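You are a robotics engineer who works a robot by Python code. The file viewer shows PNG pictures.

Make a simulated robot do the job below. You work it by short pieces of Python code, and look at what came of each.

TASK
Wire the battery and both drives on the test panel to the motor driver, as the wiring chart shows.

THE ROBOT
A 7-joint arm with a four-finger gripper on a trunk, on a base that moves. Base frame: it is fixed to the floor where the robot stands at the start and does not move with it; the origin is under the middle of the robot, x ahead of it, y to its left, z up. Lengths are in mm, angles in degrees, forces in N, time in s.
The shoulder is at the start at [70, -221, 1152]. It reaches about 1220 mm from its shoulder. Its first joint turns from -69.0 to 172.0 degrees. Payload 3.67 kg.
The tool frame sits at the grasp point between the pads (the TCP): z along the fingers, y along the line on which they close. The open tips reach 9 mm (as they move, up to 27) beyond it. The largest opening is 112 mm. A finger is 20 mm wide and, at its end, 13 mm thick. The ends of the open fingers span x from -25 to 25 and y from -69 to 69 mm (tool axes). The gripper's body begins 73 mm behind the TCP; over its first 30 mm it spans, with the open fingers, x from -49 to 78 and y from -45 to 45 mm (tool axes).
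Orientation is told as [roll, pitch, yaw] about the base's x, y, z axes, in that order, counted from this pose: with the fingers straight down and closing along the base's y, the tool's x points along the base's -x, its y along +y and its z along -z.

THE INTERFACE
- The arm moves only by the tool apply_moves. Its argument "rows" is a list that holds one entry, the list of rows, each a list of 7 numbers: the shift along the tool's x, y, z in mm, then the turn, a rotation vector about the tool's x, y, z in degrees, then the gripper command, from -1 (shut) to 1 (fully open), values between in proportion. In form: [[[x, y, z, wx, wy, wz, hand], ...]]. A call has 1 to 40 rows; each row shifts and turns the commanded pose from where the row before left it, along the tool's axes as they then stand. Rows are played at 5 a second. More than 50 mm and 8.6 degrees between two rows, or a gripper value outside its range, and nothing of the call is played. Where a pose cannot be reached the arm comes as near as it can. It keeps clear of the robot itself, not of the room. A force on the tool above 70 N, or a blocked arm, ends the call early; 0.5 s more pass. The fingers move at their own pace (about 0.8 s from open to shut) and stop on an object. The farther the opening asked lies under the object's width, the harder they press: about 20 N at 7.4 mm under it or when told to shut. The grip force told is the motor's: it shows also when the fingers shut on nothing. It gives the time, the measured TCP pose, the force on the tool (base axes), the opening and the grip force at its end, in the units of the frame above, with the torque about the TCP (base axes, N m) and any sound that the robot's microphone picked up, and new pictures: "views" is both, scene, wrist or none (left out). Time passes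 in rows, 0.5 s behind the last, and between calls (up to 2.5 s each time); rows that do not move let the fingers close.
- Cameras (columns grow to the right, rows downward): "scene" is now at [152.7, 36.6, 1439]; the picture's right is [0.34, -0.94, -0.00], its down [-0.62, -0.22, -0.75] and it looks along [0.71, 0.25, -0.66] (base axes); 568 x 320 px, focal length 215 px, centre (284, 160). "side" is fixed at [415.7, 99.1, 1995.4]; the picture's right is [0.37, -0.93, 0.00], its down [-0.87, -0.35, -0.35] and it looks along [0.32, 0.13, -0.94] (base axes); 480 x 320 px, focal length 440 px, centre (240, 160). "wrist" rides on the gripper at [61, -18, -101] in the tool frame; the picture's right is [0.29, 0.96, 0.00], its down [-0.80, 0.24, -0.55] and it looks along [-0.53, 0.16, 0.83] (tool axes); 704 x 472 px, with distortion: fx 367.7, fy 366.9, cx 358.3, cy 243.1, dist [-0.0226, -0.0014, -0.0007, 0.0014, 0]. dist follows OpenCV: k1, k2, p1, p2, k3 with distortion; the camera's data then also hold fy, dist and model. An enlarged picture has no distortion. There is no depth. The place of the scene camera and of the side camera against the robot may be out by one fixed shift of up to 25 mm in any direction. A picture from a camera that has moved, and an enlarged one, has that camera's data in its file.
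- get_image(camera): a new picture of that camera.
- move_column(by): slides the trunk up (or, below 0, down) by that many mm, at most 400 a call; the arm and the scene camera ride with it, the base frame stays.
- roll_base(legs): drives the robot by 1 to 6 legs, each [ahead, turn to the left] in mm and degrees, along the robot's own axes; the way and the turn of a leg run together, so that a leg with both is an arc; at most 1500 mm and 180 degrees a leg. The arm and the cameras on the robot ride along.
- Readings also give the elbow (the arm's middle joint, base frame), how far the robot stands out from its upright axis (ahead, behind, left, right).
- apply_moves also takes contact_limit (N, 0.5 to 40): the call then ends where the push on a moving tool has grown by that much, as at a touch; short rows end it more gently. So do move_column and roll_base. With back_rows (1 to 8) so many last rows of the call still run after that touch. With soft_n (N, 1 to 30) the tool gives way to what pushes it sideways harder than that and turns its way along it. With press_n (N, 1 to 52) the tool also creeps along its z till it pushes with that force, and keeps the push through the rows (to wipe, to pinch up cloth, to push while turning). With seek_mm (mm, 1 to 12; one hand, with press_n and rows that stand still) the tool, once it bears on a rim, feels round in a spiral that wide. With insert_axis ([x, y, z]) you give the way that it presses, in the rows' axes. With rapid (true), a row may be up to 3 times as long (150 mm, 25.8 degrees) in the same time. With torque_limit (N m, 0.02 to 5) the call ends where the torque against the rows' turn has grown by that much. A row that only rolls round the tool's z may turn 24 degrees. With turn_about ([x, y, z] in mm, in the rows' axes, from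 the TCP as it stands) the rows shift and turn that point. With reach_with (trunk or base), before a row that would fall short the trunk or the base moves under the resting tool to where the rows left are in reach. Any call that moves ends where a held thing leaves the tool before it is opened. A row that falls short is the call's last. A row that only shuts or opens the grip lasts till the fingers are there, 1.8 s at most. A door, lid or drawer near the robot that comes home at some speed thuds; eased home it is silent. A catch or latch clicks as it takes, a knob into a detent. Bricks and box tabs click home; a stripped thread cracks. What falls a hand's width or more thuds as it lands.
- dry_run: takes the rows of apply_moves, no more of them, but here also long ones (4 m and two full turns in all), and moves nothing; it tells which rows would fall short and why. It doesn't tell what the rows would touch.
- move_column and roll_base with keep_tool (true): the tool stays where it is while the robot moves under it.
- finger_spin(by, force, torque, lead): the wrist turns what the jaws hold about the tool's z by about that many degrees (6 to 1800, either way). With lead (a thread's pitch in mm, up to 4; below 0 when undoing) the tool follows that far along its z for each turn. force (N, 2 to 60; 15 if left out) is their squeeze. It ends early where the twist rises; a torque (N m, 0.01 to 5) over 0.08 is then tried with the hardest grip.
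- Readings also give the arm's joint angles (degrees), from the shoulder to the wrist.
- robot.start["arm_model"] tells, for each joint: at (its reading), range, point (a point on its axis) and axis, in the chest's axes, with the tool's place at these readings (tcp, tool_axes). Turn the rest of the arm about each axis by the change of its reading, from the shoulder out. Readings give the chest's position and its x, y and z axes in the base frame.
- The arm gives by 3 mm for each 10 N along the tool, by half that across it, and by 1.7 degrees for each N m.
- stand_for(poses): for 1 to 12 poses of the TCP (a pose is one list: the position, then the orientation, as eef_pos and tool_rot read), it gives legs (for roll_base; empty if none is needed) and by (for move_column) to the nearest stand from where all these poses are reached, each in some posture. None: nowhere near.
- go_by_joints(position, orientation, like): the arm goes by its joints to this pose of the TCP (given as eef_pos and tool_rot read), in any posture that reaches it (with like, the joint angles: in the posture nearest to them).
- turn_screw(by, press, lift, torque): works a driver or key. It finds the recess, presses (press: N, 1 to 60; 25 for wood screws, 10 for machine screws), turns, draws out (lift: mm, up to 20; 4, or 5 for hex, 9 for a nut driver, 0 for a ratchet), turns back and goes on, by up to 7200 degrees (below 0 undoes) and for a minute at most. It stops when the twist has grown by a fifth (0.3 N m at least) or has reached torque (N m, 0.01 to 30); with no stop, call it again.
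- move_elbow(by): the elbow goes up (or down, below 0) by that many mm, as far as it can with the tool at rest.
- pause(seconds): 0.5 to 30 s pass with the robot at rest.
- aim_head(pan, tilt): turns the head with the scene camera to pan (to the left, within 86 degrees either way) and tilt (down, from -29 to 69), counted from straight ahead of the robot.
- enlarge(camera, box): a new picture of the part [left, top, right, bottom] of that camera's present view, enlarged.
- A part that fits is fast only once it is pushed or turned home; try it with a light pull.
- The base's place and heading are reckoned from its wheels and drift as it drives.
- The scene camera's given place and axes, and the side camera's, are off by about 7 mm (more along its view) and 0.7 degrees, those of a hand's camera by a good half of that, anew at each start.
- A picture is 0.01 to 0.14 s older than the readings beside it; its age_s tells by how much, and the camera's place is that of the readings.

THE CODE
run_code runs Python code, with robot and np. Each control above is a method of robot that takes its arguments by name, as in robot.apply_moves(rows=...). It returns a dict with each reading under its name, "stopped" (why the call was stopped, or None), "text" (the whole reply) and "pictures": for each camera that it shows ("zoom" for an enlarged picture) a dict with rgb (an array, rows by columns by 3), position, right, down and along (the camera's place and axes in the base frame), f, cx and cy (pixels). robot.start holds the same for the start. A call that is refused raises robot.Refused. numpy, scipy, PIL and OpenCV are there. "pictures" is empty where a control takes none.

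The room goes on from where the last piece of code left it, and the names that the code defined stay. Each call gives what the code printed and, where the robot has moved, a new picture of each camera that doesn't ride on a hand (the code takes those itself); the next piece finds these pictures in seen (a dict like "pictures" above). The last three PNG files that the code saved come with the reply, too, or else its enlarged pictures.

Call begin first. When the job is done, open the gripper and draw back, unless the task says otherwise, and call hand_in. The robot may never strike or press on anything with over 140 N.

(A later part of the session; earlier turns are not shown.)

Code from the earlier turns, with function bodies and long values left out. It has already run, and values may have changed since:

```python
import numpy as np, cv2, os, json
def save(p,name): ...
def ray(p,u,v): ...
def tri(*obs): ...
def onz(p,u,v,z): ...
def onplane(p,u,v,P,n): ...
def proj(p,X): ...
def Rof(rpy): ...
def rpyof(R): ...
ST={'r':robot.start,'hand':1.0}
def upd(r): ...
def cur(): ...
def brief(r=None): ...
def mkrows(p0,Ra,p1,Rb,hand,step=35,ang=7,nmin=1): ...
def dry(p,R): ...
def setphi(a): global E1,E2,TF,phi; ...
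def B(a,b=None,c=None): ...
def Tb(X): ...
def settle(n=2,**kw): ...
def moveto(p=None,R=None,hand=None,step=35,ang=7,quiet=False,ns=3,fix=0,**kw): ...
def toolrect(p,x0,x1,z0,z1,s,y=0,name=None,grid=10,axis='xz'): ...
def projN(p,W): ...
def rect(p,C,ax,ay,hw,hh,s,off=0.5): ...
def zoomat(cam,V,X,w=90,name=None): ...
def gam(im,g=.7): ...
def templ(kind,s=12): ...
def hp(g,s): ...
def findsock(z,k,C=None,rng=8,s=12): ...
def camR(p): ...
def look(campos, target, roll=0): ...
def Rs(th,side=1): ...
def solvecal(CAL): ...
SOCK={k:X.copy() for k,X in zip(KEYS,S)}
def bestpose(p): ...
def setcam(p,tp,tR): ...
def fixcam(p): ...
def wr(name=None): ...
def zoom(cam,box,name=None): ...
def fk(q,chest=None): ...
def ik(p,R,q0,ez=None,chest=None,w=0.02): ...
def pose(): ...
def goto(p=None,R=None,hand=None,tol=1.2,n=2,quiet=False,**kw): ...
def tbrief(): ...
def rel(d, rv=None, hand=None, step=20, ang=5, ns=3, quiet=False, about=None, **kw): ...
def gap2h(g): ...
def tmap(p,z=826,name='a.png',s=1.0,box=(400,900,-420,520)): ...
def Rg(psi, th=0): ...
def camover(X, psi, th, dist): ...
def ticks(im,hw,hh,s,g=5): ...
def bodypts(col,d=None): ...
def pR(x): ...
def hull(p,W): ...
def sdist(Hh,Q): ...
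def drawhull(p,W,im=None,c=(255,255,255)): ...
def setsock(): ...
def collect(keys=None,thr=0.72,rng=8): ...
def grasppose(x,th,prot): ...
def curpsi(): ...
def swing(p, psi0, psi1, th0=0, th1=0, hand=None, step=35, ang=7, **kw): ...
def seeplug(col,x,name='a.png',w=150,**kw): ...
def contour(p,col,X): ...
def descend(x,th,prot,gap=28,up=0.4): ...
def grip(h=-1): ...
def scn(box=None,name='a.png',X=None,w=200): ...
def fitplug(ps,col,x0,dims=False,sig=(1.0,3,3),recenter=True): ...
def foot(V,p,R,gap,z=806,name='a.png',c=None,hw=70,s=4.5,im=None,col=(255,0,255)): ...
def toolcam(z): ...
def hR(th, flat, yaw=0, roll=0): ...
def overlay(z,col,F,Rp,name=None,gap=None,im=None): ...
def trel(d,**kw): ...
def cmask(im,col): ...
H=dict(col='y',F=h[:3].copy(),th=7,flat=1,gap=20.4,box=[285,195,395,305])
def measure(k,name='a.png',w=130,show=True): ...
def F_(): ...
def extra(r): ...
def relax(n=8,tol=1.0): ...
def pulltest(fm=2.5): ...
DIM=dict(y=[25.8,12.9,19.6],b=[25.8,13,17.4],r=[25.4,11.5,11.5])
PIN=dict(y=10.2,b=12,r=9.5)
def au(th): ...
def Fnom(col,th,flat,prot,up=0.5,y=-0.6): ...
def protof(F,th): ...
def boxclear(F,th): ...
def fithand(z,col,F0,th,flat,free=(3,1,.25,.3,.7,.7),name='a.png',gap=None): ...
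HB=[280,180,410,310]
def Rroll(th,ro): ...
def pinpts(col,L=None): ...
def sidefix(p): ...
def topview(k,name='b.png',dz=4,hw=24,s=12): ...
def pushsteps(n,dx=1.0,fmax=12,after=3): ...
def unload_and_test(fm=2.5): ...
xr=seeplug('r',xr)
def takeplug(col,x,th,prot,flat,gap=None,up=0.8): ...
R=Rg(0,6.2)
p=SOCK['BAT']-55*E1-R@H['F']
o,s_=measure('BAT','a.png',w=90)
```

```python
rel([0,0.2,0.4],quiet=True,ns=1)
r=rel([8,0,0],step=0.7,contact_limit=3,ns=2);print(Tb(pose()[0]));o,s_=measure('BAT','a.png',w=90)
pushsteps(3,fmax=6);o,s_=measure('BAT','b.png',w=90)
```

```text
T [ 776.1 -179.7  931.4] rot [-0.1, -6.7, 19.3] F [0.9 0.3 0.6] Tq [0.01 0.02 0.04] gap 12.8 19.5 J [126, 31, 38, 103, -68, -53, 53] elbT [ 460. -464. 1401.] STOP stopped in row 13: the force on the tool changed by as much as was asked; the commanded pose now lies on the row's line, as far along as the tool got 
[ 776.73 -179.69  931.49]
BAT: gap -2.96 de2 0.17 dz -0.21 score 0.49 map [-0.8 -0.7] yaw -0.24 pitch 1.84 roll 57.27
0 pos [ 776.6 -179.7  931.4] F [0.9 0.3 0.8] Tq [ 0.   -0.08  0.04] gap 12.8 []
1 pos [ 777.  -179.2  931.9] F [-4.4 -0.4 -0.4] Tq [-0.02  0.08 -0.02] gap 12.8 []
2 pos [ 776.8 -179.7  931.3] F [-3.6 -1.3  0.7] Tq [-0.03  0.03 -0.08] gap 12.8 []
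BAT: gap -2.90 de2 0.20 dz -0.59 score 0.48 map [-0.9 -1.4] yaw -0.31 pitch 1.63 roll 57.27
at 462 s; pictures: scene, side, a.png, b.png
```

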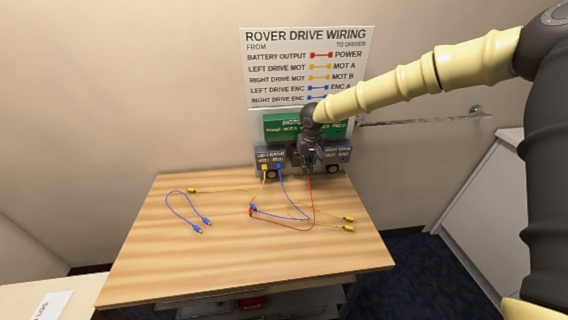

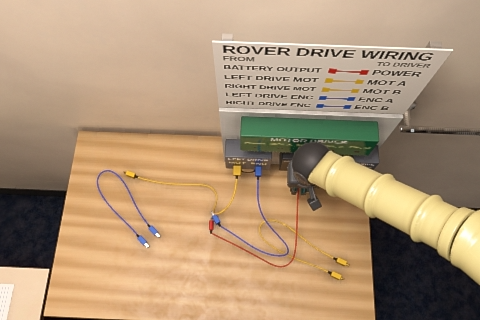

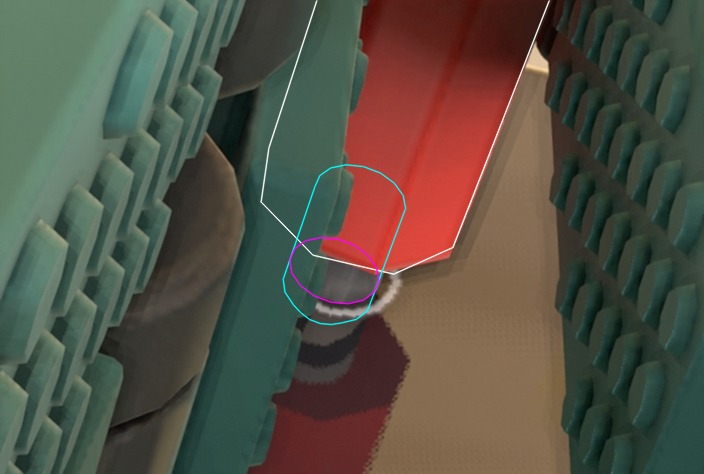

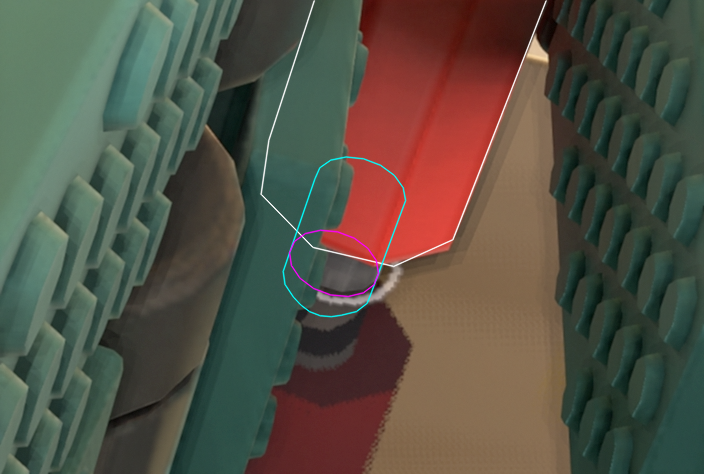

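```python
pushsteps(14,fmax=16);o,s_=measure('BAT','b.png',w=110)
```

```text
0 pos [ 778.3 -179.4  933.1] F [-4.6 -0.9 -0.3] Tq [-0.01  0.1  -0.08] gap 12.8 []
1 pos [ 779.4 -178.7  932.1] F [-6.6 -1.   1.4] Tq [-0.02  0.08 -0.07] gap 12.8 []
2 pos [ 779.9 -179.5  932.1] F [-9.5 -0.7 -0.2] Tq [-0.01  0.18 -0.03] gap 12.8 []
3 pos [ 779.9 -179.5  932.1] F [-8.9 -0.9 -0.2] Tq [-0.01  0.18 -0.04] gap 12.8 []
4 pos [ 780.3 -180.2  932.2] F [-10.5   1.1  -0.5] Tq [0.   0.24 0.03] gap 12.8 []
5 pos [ 781.4 -178.4  932.2] F [-8.6  2.5 -1. ] Tq [0.1  0.22 0.09] gap 12.8 []
6 pos [ 784.7 -179.3  931.6] F [-8.5  2.9  0.9] Tq [0.07 0.14 0.16] gap 12.8 ['heard: snap']
7 pos [ 785.1 -179.3  931.6] F [-11.2   2.2   1.5] Tq [0.07 0.18 0.11] gap 12.8 []
8 pos [ 785.  -180.   932.2] F [-12.2   2.7  -0.6] Tq [0.06 0.23 0.1 ] gap 12.8 []
9 pos [ 785.1 -180.1  932.3] F [-15.2   2.6  -0.4] Tq [0.08 0.28 0.15] gap 12.8 []
BAT: gap -11.07 de2 1.14 dz 3.32 score 0.15 map [0. 3.] yaw 0.02 pitch 1.15 roll 57.28
at 471 s; pictures: scene, side, b.png
```

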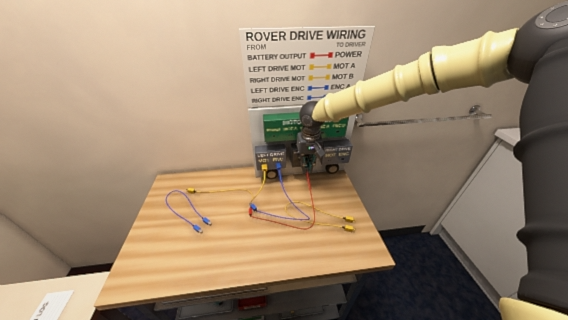

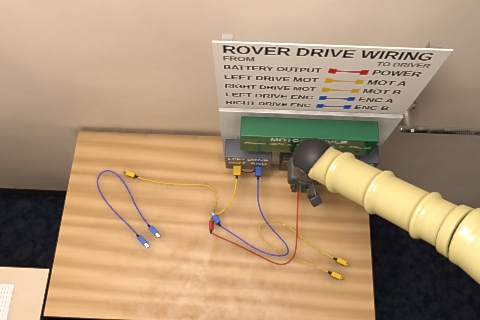

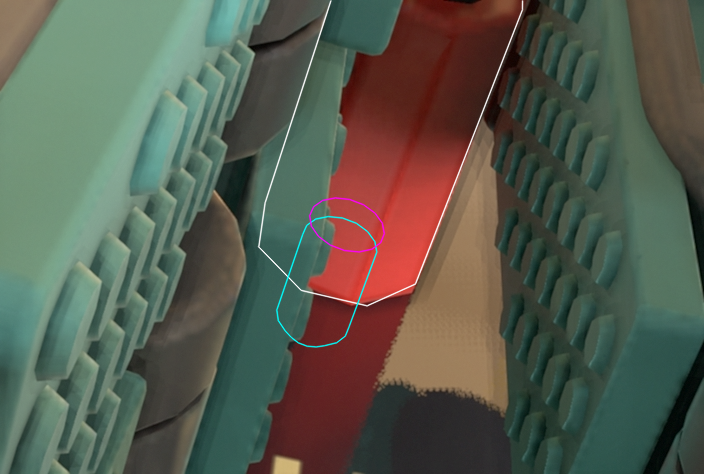

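```python
unload_and_test()
grip(gap2h(25));trel([5,0,-28],step=3,contact_limit=4)
rel([-50,0,50],step=8,hand=gap2h(70));V=wr();zoomat('wrist',V,SOCK['BAT']-15*E1,130,'a.png')
goto(B(660,0,1020),Rg(0,0),n=0,step=20);V=wr('b.png')
```

```text
pull [ 2.6 -0.4 -1.4] moved [-1.3  1.2 -0.7]
T [ 784.9 -178.9  932.1] rot [-0.1, -6.5, 19.3] F [ 0.6 -0.1 -0.5] Tq [ 0.02 -0.01 -0.01] gap 25.2 0.0 J [126, 30, 38, 102, -67, -53, 52] elbT [ 458. -463. 1400.]  
T [ 777.2 -177.9  959.6] rot [-0.1, -6.5, 19.3] F [ 0.1 -0.3 -0.1] Tq [ 0.   -0.02 -0.01] gap 25.2 0.0 J [128, 31, 38, 103, -66, -54, 52] elbT [ 449. -469. 1413.]  
T [ 725.2 -179.8 1010.8] rot [0.0, -6.5, 19.3] F [-0.   0.1 -0.1] Tq [ 0.03 -0.04  0.01] gap 70.1 0.0 J [135, 34, 38, 110, -65, -57, 54] elbT [ 402. -491. 1448.]  
T [ 661.5   -1.  1020.5] rot [0.0, 0.0, 19.2] F [-0.2 -0.  -0. ] Tq [-0.05  0.01  0.02] gap 70.1 0.0 J [133, 20, 48, 110, -55, -59, 65] elbT [ 452. -371. 1469.]
at 487 s; pictures: scene, side, a.png, b.png
```

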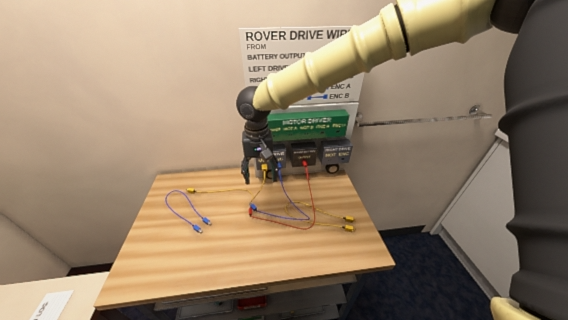

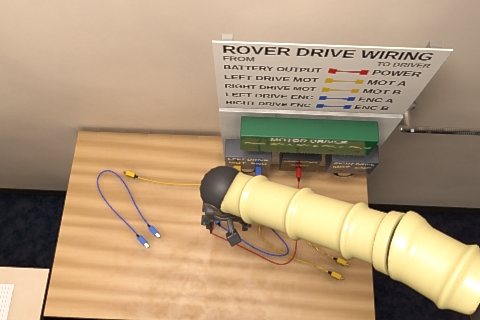

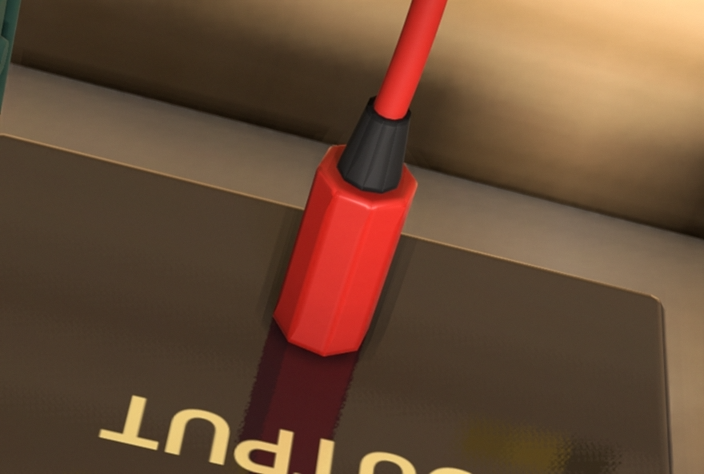

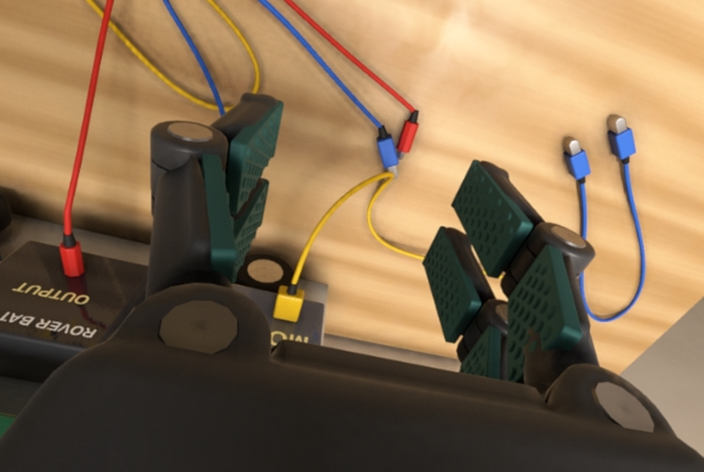

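```python
X=onz(V,409,138,807);print(Tb(X))
p,R=camover(X+B(-10,-10,0),-5,0,250);goto(p,R,n=0,hand=1)
V=wr();xr=seeplug('r',np.r_[Tb(X)+[12,0,0],-3,0,0]);xb=seeplug('b',[715,44,809.5,35,0,0],name='c.png')
p,R=grasppose(xr,0,13);foot(V,p,R,20,name='b.png');
```

```text
[687.28  52.28 807.  ]
T [626.7  36.1 921.3] rot [-0.4, 0.2, 14.9] F [ 0.  -0.  -0.6] Tq [-0.04 -0.02 -0.02] gap 112.2 0.0 J [128, 13, 44, 113, -60, -48, 78] elbT [ 490. -309. 1447.]  
plug [699.14  49.82 806.59   1.91   0.38  -1.04] 4.9
plug [712.61  43.33 809.5   33.76   0.27   0.09] 12.0
at 488 s; pictures: scene, side, a.png, c.png, b.png
```

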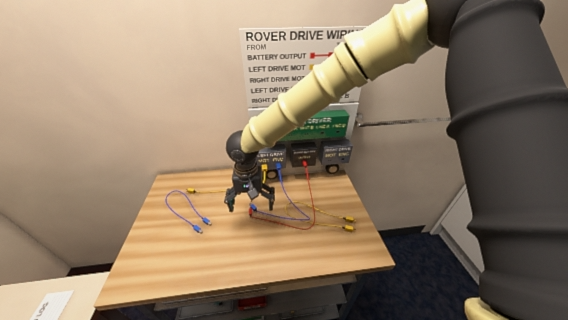

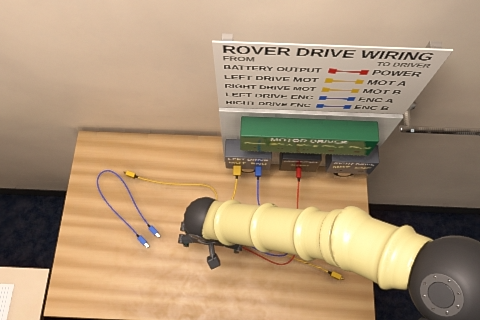

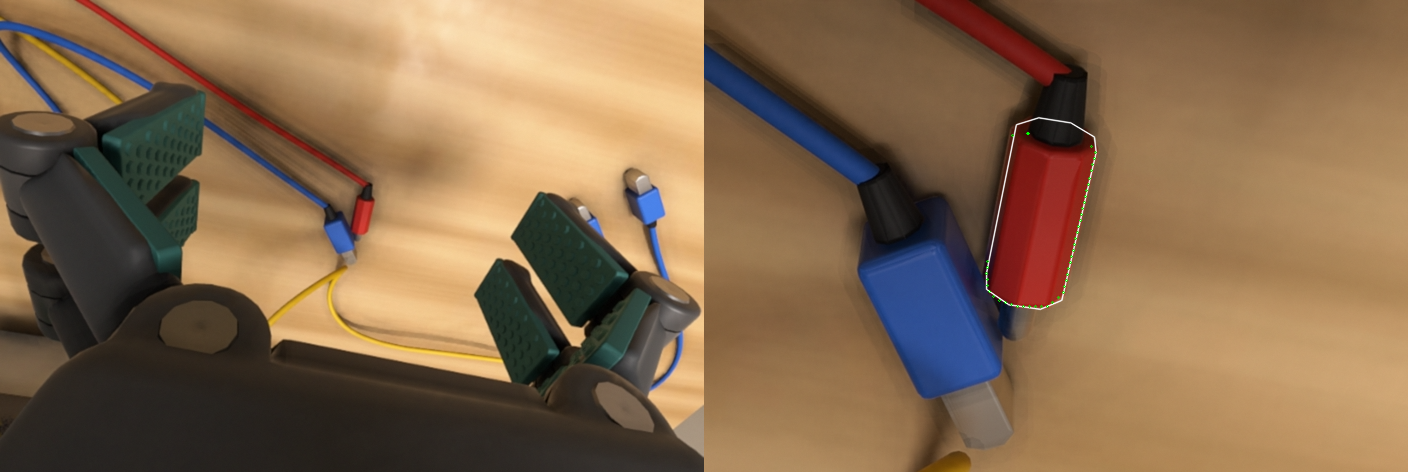

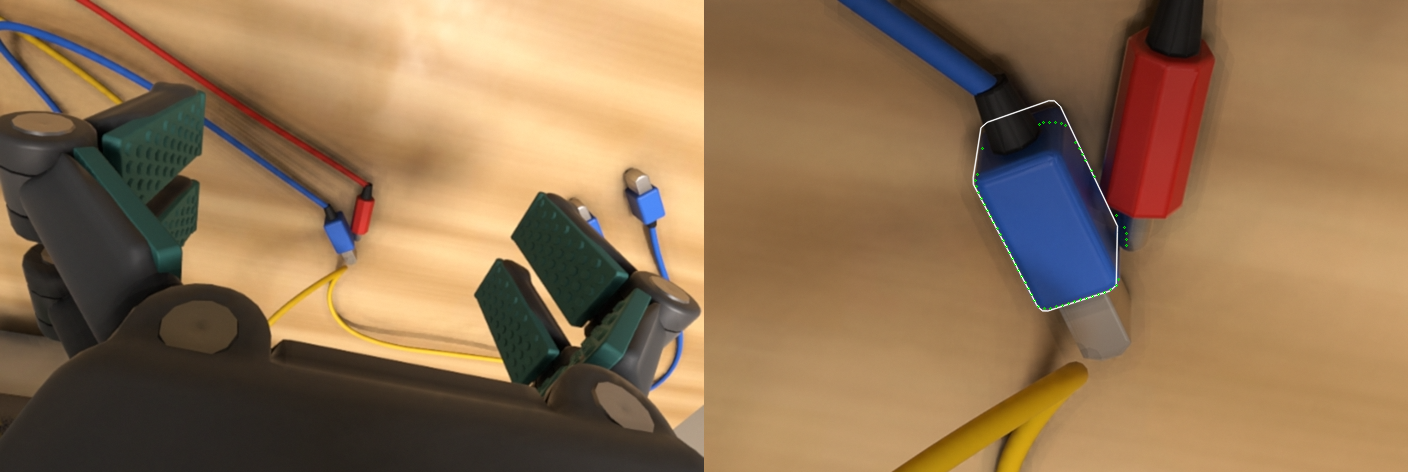

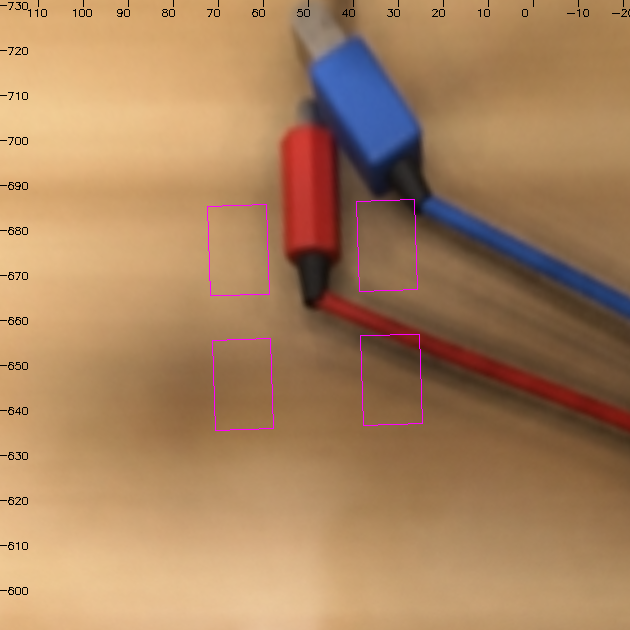

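```python
p,R=grasppose(xr,0,17);foot(V,p,R,19,name='c.png')
goto(p+[0,0,60],R,n=0,hand=gap2h(19))
if descend(xr,0,17,gap=19,up=0.8):
    wr('a.png');F,Rp=fithand(zoom('wrist',HB),'r',Fnom('r',0,0,17),0,0,free=(3,2,.25,.3,2,1),gap=19,name='b.png')
```

```text
T [657.5  51.8 887.6] rot [0.1, 0.0, 21.0] F [ 0.5  0.2 -0.2] Tq [0.01 0.01 0.01] gap 18.9 0.1 J [124, 11, 44, 108, -62, -48, 71] elbT [ 513. -292. 1413.]  
T [657.6  48.2 827.6] rot [0.2, 0.0, 21.6] F [-0.1  0.6  1. ] Tq [-0.03 -0.02  0.02] gap 18.7 0.0 J [119, 9, 42, 107, -66, -44, 73] elbT [ 537. -279. 1384.] STOP stopped in row 8: the force on the tool changed by as much as was asked; the commanded pose now lies on the row's line, as far along as the tool got 
at [-0.52  0.37  0.87] F [-0.34 -0.04 -0.06]
in hand [-42.19   1.16  21.12] d [ 0.19  1.76 -0.07 -0.03  0.49  0.77] prot 17.2 box -6.8 cost 42.5
at 496 s; pictures: scene, side, c.png, a.png, b.png
```

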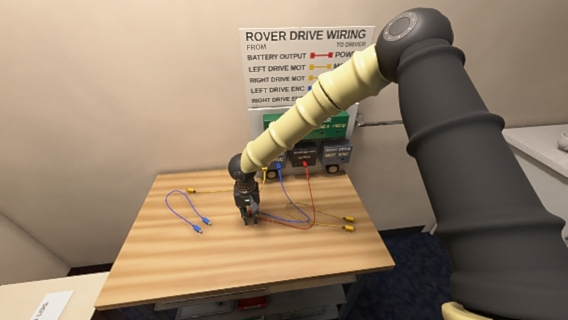

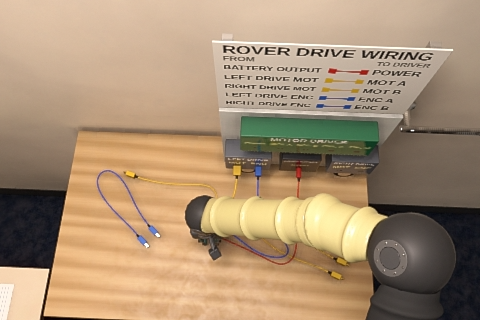

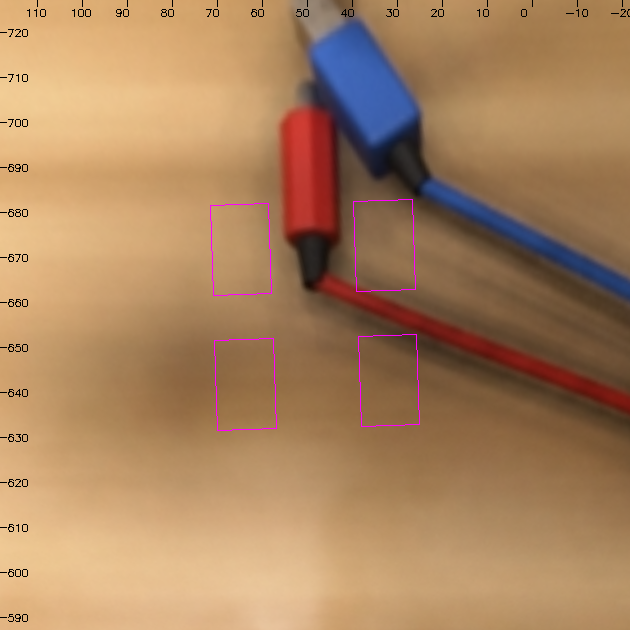

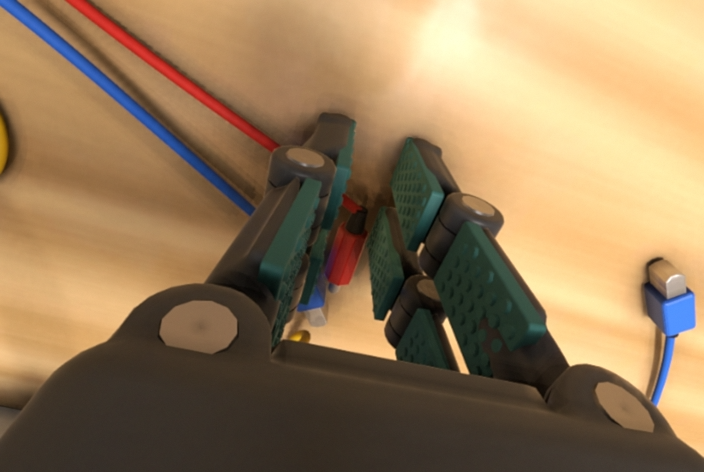

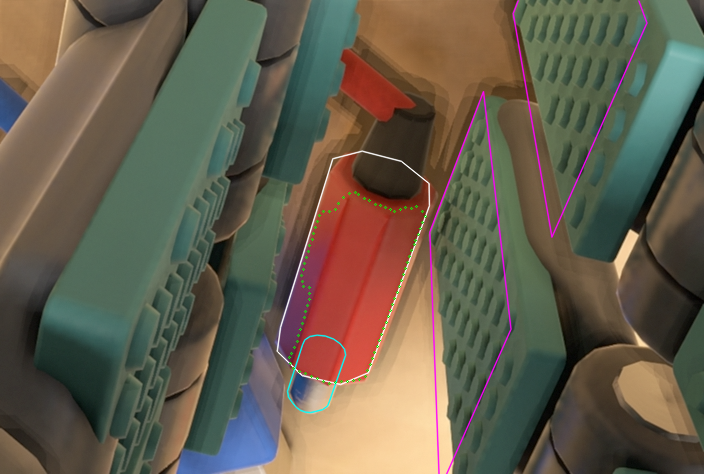

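```python
rel([0,1,0],quiet=True);grip();rel([-3,2,15],step=3,quiet=True)
F,Rp=fithand(zoom('wrist',HB),'r',Fnom('r',0,0,17.2),0,0,gap=12.8,name='a.png')
H.clear();H.update(col='r',F=F,th=0,flat=0,Rp=hR(0,0))
rel([0,-20,130],step=8)
R=Rg(0,0);p=SOCK['PWR']-70*E1-R@H['F']
goto(p+B(-30,0,0),R,n=0,step=8)
wr('b.png');F,Rp=fithand(zoom('wrist',HB),'r',H['F'],0,0,gap=12.8,name='c.png')
```

```text
T [656.9  50.3 828.5] rot [0.2, 0.1, 21.6] F [ 0.1 -0.2  0. ] Tq [0.   0.01 0.01] gap 13.0 19.5 J [119, 9, 42, 107, -65, -44, 73] elbT [ 537. -276. 1383.]  
in hand [-48.02  -0.5   21.04] d [ 5.82  0.1   0.01 -0.01  0.62  0.04] prot 23.0 box -1.0 cost 67.6
T [653.1  34.  976.5] rot [0.2, 0.1, 21.6] F [ 0.  -0.  -0.2] Tq [-0.   -0.01 -0.01] gap 13.0 20.0 J [130, 16, 48, 110, -57, -55, 67] elbT [ 478. -332. 1458.]  
T [ 677.   -58.8 1064.6] rot [-0.3, -0.3, 19.7] F [ 0.2 -0.1 -0.2] Tq [0.02 0.   0.  ] gap 13.0 19.6 J [136, 26, 47, 109, -54, -64, 59] elbT [ 424. -424. 1480.]  
in hand [-41.73  -0.59  21.08] d [-6.3  -0.09 -0.04 -0.02  0.3   0.1 ] prot 16.7 box -7.3 cost 35.3
at 509 s; pictures: scene, side, a.png, b.png, c.png
```

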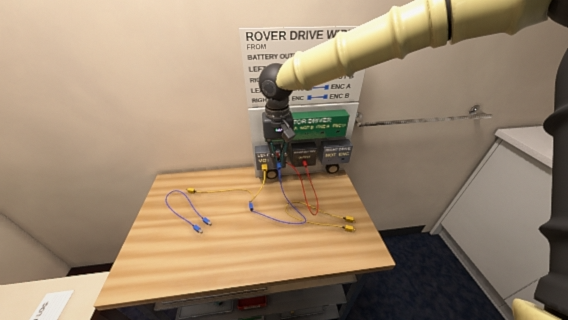

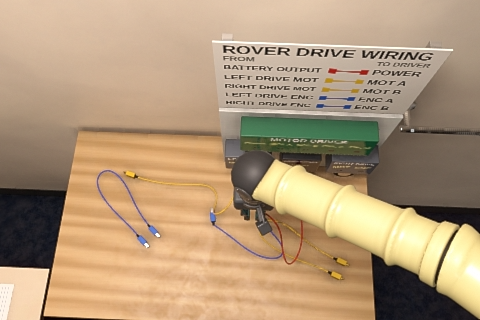

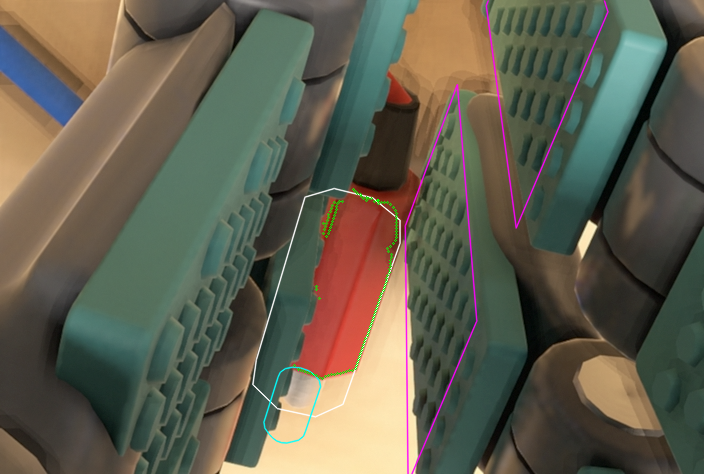

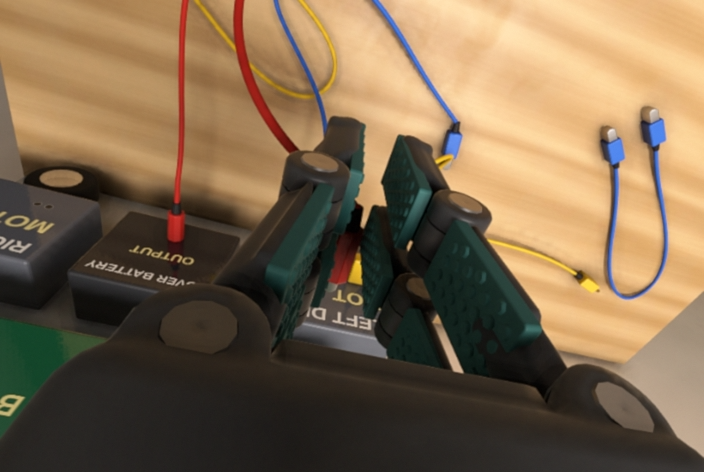

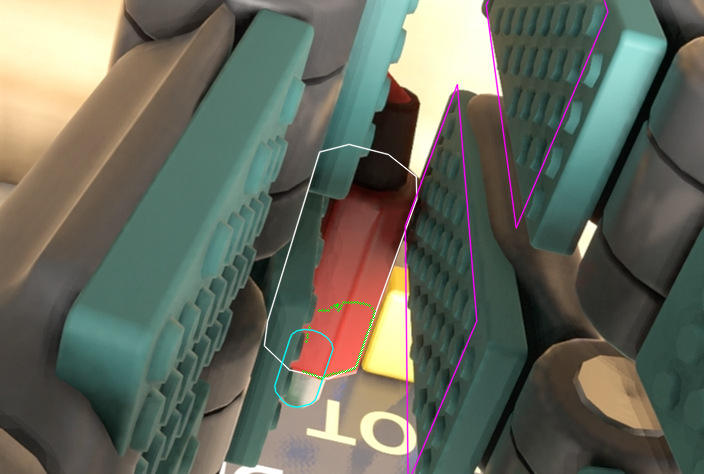

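```python
H['F']=F
R=Rg(0,0);p=SOCK['PWR']-40*E1-R@H['F'];goto(p,R,n=0,step=5,contact_limit=4)
o,s_=measure('PWR','a.png')
rel([o[0]-16,o[1]*.7,o[2]*.7],step=3,contact_limit=3);o,s_=measure('PWR',None,w=100)
rel([o[0]-5,o[1]*.7,o[2]*.7],step=3,contact_limit=3);o,s_=measure('PWR','b.png',w=100)
```

```text
T [ 745.8  -58.9 1065.2] rot [-0.1, -0.1, 19.3] F [ 0.  -0.1 -0.1] Tq [ 0.01  0.03 -0.02] gap 13.0 19.7 J [132, 23, 47, 99, -52, -66, 53] elbT [ 452. -398. 1461.]  
PWR: gap 29.08 de2 0.20 dz 1.00 score 0.95 map [-0.6  0.2] yaw -0.22 pitch 0.10 roll 57.30
T [ 758.   -57.5 1067.1] rot [-0.1, -0.1, 19.3] F [ 0.1 -0.2 -0.2] Tq [-0.02  0.01  0.02] gap 13.0 20.3 J [131, 23, 48, 97, -53, -67, 52] elbT [ 457. -398. 1454.]  
PWR: gap 16.83 de2 -0.93 dz 0.17 score 0.94 map [-0.6  0.7] yaw -0.19 pitch 0.10 roll 57.30
T [ 769.4  -59.4 1066.7] rot [-0.1, -0.1, 19.3] F [-0.4 -0.2 -0.4] Tq [ 0.03 -0.03  0.02] gap 13.0 19.7 J [130, 22, 48, 95, -52, -68, 51] elbT [ 461. -392. 1453.]  
PWR: gap 5.05 de2 1.11 dz -0.13 score 0.73 map [-0.8  0.5] yaw -0.23 pitch 0.21 roll 57.30
at 516 s; pictures: scene, side, a.png, b.png
```

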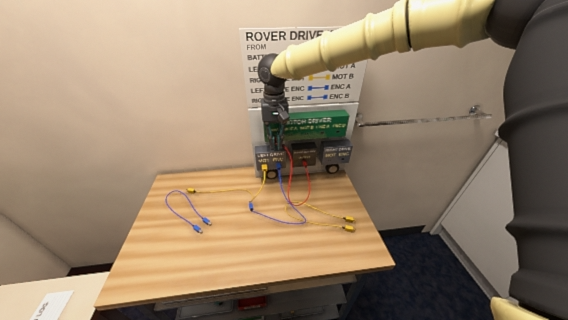

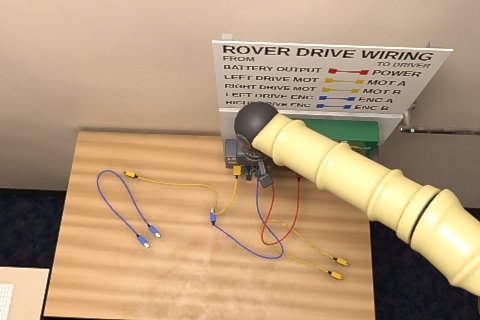

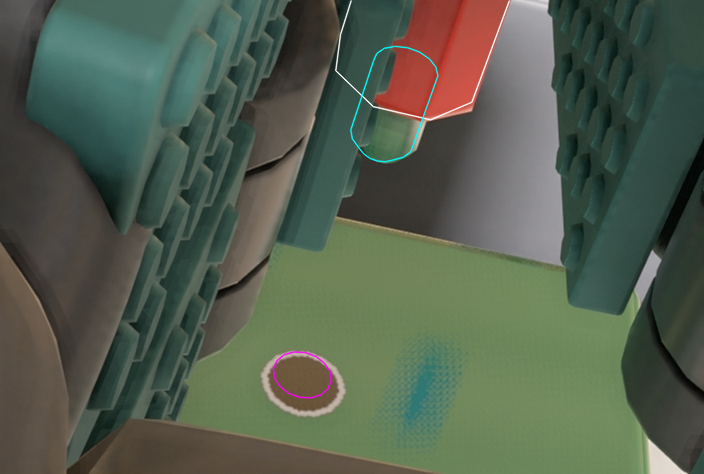

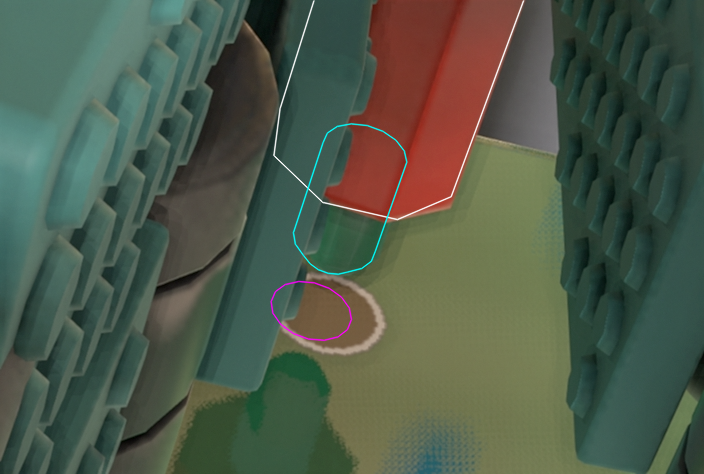

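```python
rel([2,0.6,0],quiet=True);o,s_=measure('PWR',None,w=100)
r=rel([8,0,0],step=0.7,contact_limit=3,ns=2);o,s_=measure('PWR','a.png',w=90)
pushsteps(3,fmax=6);o,s_=measure('PWR','b.png',w=90)
```

```text
PWR: gap 1.61 de2 1.01 dz 1.04 score 0.62 map [-0.3  1.5] yaw -0.21 pitch 0.25 roll 57.30
T [ 775.3  -59.8 1065.9] rot [-0.1, -0.2, 19.4] F [ 1.9  1.  -0.5] Tq [ 0.05 -0.09  0.07] gap 13.0 19.8 J [130, 22, 48, 94, -52, -68, 51] elbT [ 467. -388. 1451.] STOP stopped in row 10: the force on the tool changed by as much as was asked; the commanded pose now lies on the row's line, as far along as the tool got 
PWR: gap -0.55 de2 0.81 dz -0.57 score 0.56 map [-1.2 -1.2] yaw -0.19 pitch 0.19 roll 57.30
0 pos [ 776.3  -59.7 1065.3] F [-3.3 -0.7  0.9] Tq [-0.04  0.01 -0.05] gap 13.0 []
1 pos [ 776.3  -59.6 1065.3] F [-3.2 -0.7  0.8] Tq [-0.03  0.04 -0.03] gap 13.0 []
2 pos [ 777.4  -59.2 1066.2] F [-5.  -0.6  0.7] Tq [ 0.    0.04 -0.05] gap 13.0 []
PWR: gap -2.41 de2 0.47 dz 0.37 score 0.53 map [-0.6  0.4] yaw -0.28 pitch -0.04 roll 57.30
at 523 s; pictures: scene, side, a.png, b.png
```

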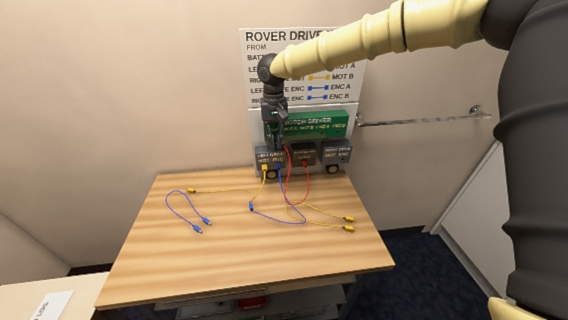

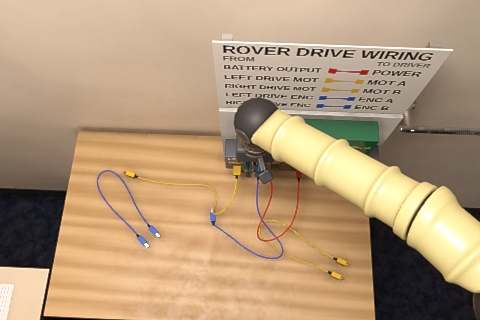

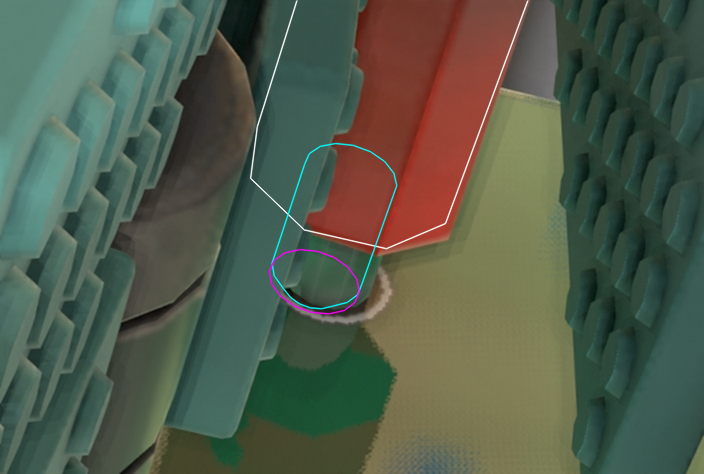

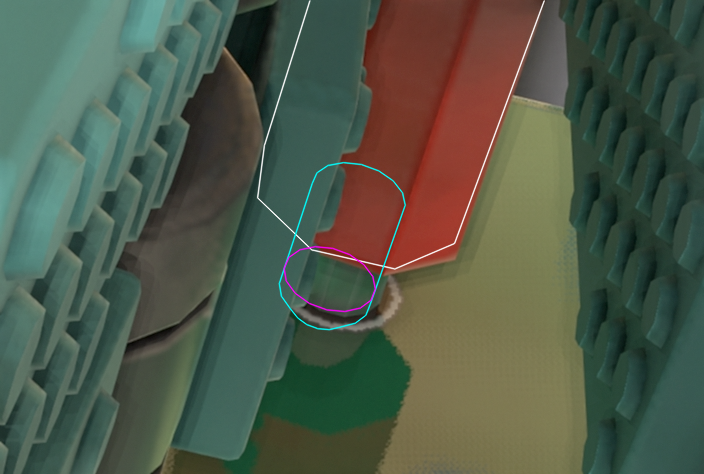

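```python
pushsteps(14,fmax=16);o,s_=measure('PWR','b.png',w=110)
```

```text
0 pos [ 778.2  -59.1 1065.9] F [-4.6  0.7 -0.8] Tq [-0.    0.12  0.06] gap 13.0 []
1 pos [ 778.4  -59.5 1066.3] F [-6.8 -0.4 -1.3] Tq [ 0.01  0.17 -0.01] gap 13.0 []
2 pos [ 778.9  -58.9 1066.5] F [-9.5 -0.4 -1. ] Tq [-0.02  0.24 -0.04] gap 13.0 []
3 pos [ 779.2  -58.8 1066.4] F [-10.4  -0.5   0.8] Tq [-0.02  0.16 -0.06] gap 13.0 []
4 pos [ 781.6  -59.2 1065.6] F [-10.6   0.4   0.9] Tq [ 0.02  0.15 -0.03] gap 13.0 []
5 pos [ 782.6  -59.8 1066. ] F [-8.7  1.6 -0.7] Tq [0.02 0.24 0.07] gap 13.0 []
6 pos [ 782.7  -58.7 1065.8] F [-8.9  0.1  0.7] Tq [-0.    0.17  0.01] gap 13.0 ['heard: snap']
7 pos [ 784.1  -59.4 1065.7] F [-9.3  1.4 -1. ] Tq [0.06 0.23 0.06] gap 13.0 []
8 pos [ 783.8  -59.4 1066.4] F [-12.2   0.    1.1] Tq [ 0.05  0.24 -0.01] gap 13.0 []
9 pos [ 784.5  -59.2 1065.9] F [-15.   -0.4  -0.7] Tq [-0.01  0.4   0.  ] gap 13.0 []
PWR: gap -9.25 de2 2.01 dz -1.41 score 0.19 map [ 1.1 -2.3] yaw -0.22 pitch -0.79 roll 57.29
at 532 s; pictures: scene, side, b.png
```

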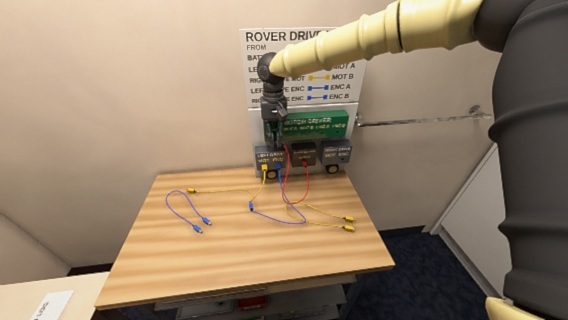

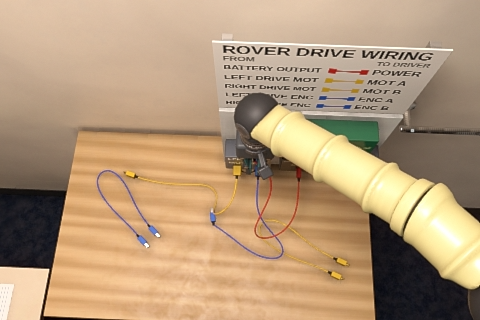

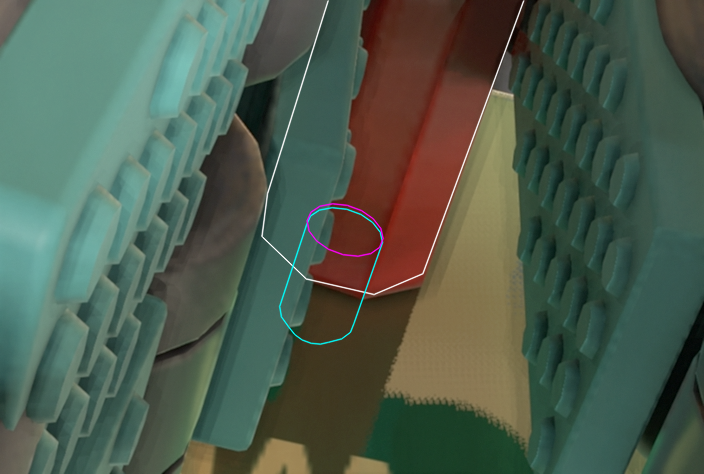

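```python
unload_and_test()
grip(gap2h(22));rel([-1,0,30],step=2,contact_limit=3);wr('a.png')
rel([-60,0,30],step=8,hand=gap2h(70));V=wr();zoomat('wrist',V,SOCK['PWR']-15*E1,170,'b.png')
goto(B(720,150,1080),Rg(30,0),n=0,step=20)
p,R=camover(B(833,296,810),65,0,230);goto(p,R,n=0,step=20);V=wr('c.png')
```

```text
pull [5.5 0.9 0.8] moved [-0.4 -0.1 -0.5]
T [ 783.6  -59.7 1065.7] rot [0.1, 0.1, 19.4] F [0.4 0.  0. ] Tq [ 0.02 -0.01  0.02] gap 22.2 0.0 J [130, 22, 47, 93, -52, -68, 50] elbT [ 468. -385. 1447.]  
T [ 783.1  -58.8 1096.6] rot [0.0, 0.1, 19.4] F [0.1 0.3 0. ] Tq [-0.02 -0.02  0.  ] gap 22.2 0.0 J [131, 22, 48, 92, -50, -70, 49] elbT [ 458. -385. 1460.]  
T [ 721.1  -58.8 1126.7] rot [0.1, 0.1, 19.4] F [-0.5 -0.3 -0.3] Tq [-0.03 -0.01  0.  ] gap 69.9 0.1 J [137, 24, 49, 100, -49, -70, 53] elbT [ 419. -412. 1494.]  
T [ 720.7  151.6 1079.7] rot [0.2, 0.2, 49.4] F [-0.1  0.5 -0.1] Tq [-0.01 -0.04  0.02] gap 69.9 0.0 J [126, 7, 59, 89, -51, -70, 35] elbT [ 502. -256. 1448.]  
T [820.1 254.5 909.7] rot [0.0, 0.0, 84.4] F [ 0.1  0.2 -0.5] Tq [ 0.04 -0.03  0.02] gap 69.9 0.2 J [106, -6, 60, 64, -60, -70, -4] elbT [ 572. -133. 1274.]
at 552 s; pictures: scene, side, a.png, b.png, c.png
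```

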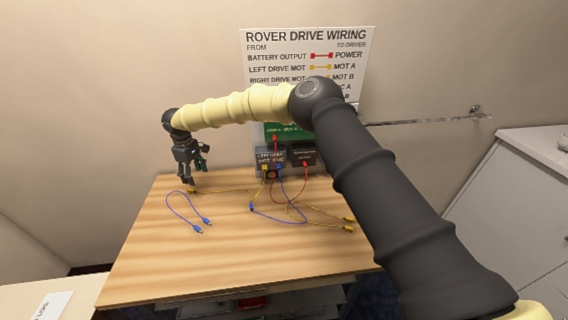

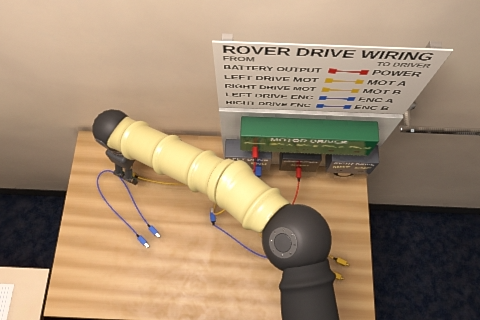

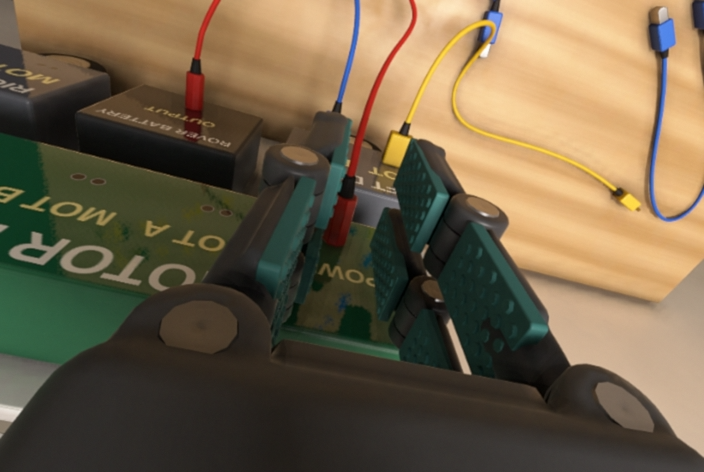

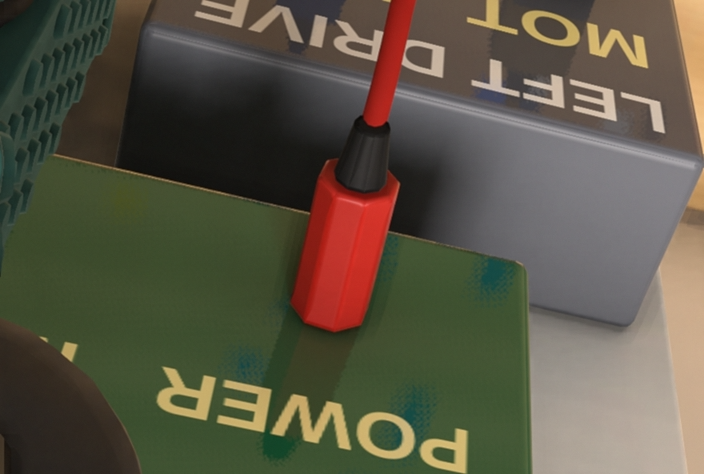

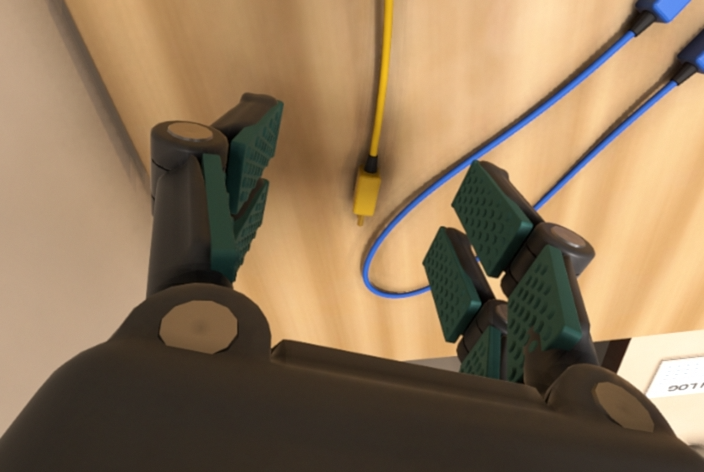

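```python
X=Tb(onz(V,366,198,810));xy=seeplug('y',np.r_[X+[4,12,0],72,0,0],name='c.png')
p,R=grasppose(xy,7.5,13.5);goto(p+[0,0,60],R,n=0,hand=gap2h(24))
takeplug('y',xy,7.5,13.5,0)
```

```text
plug [826.39 305.57 810.9   73.45  -0.01   3.77] 8.5
T [816.4 265.9 891.3] rot [-0.1, -7.4, 92.9] F [ 0.2  0.3 -0.2] Tq [0.   0.01 0.01] gap 23.5 0.0 J [104, -3, 62, 68, -63, -62, -10] elbT [ 578. -155. 1262.]  
T [816.7 266.1 829.9] rot [0.0, -7.4, 92.9] F [-0.3 -0.1  0.9] Tq [-0.   -0.01  0.03] gap 23.5 0.0 J [101, -4, 59, 67, -64, -59, -10] elbT [ 582. -147. 1230.] STOP stopped in row 7: the force on the tool changed by as much as was asked; the commanded pose now lies on the row's line, as far along as the tool got 
at [0.82 0.3  0.76] F [-0.16 -0.07  0.  ]
in hand [-35.59   0.24  24.99] d [-3.17  0.84 -0.09 -0.01  1.54  1.12] prot 10.3 box 1.1 cost 57.5
in hand [-37.81  -0.21  25.24] d [-0.94  0.39 -0.06 -0.03  0.63  1.05] prot 12.6 box 3.4 cost 30.4
in hand [-39.02   0.13  25.43] d [ 0.29  0.73 -0.08 -0.03  0.38  1.  ] prot 13.8 box 4.6 cost 33.5
T [814.3 262.7 829.9] rot [0.0, -7.4, 92.9] F [ 0.3 -0.   0.5] Tq [0.   0.   0.01] gap 13.1 19.4 J [101, -4, 59, 68, -64, -59, -10] elbT [ 580. -151. 1233.]  
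in hand [-37.5   -1.1   25.17] d [-1.54 -0.5  -0.02 -0.02  0.05 -0.22] prot 12.2 box 3.0 cost 41.9
at 565 s; pictures: scene, side, c.png, a.png, b.png
```

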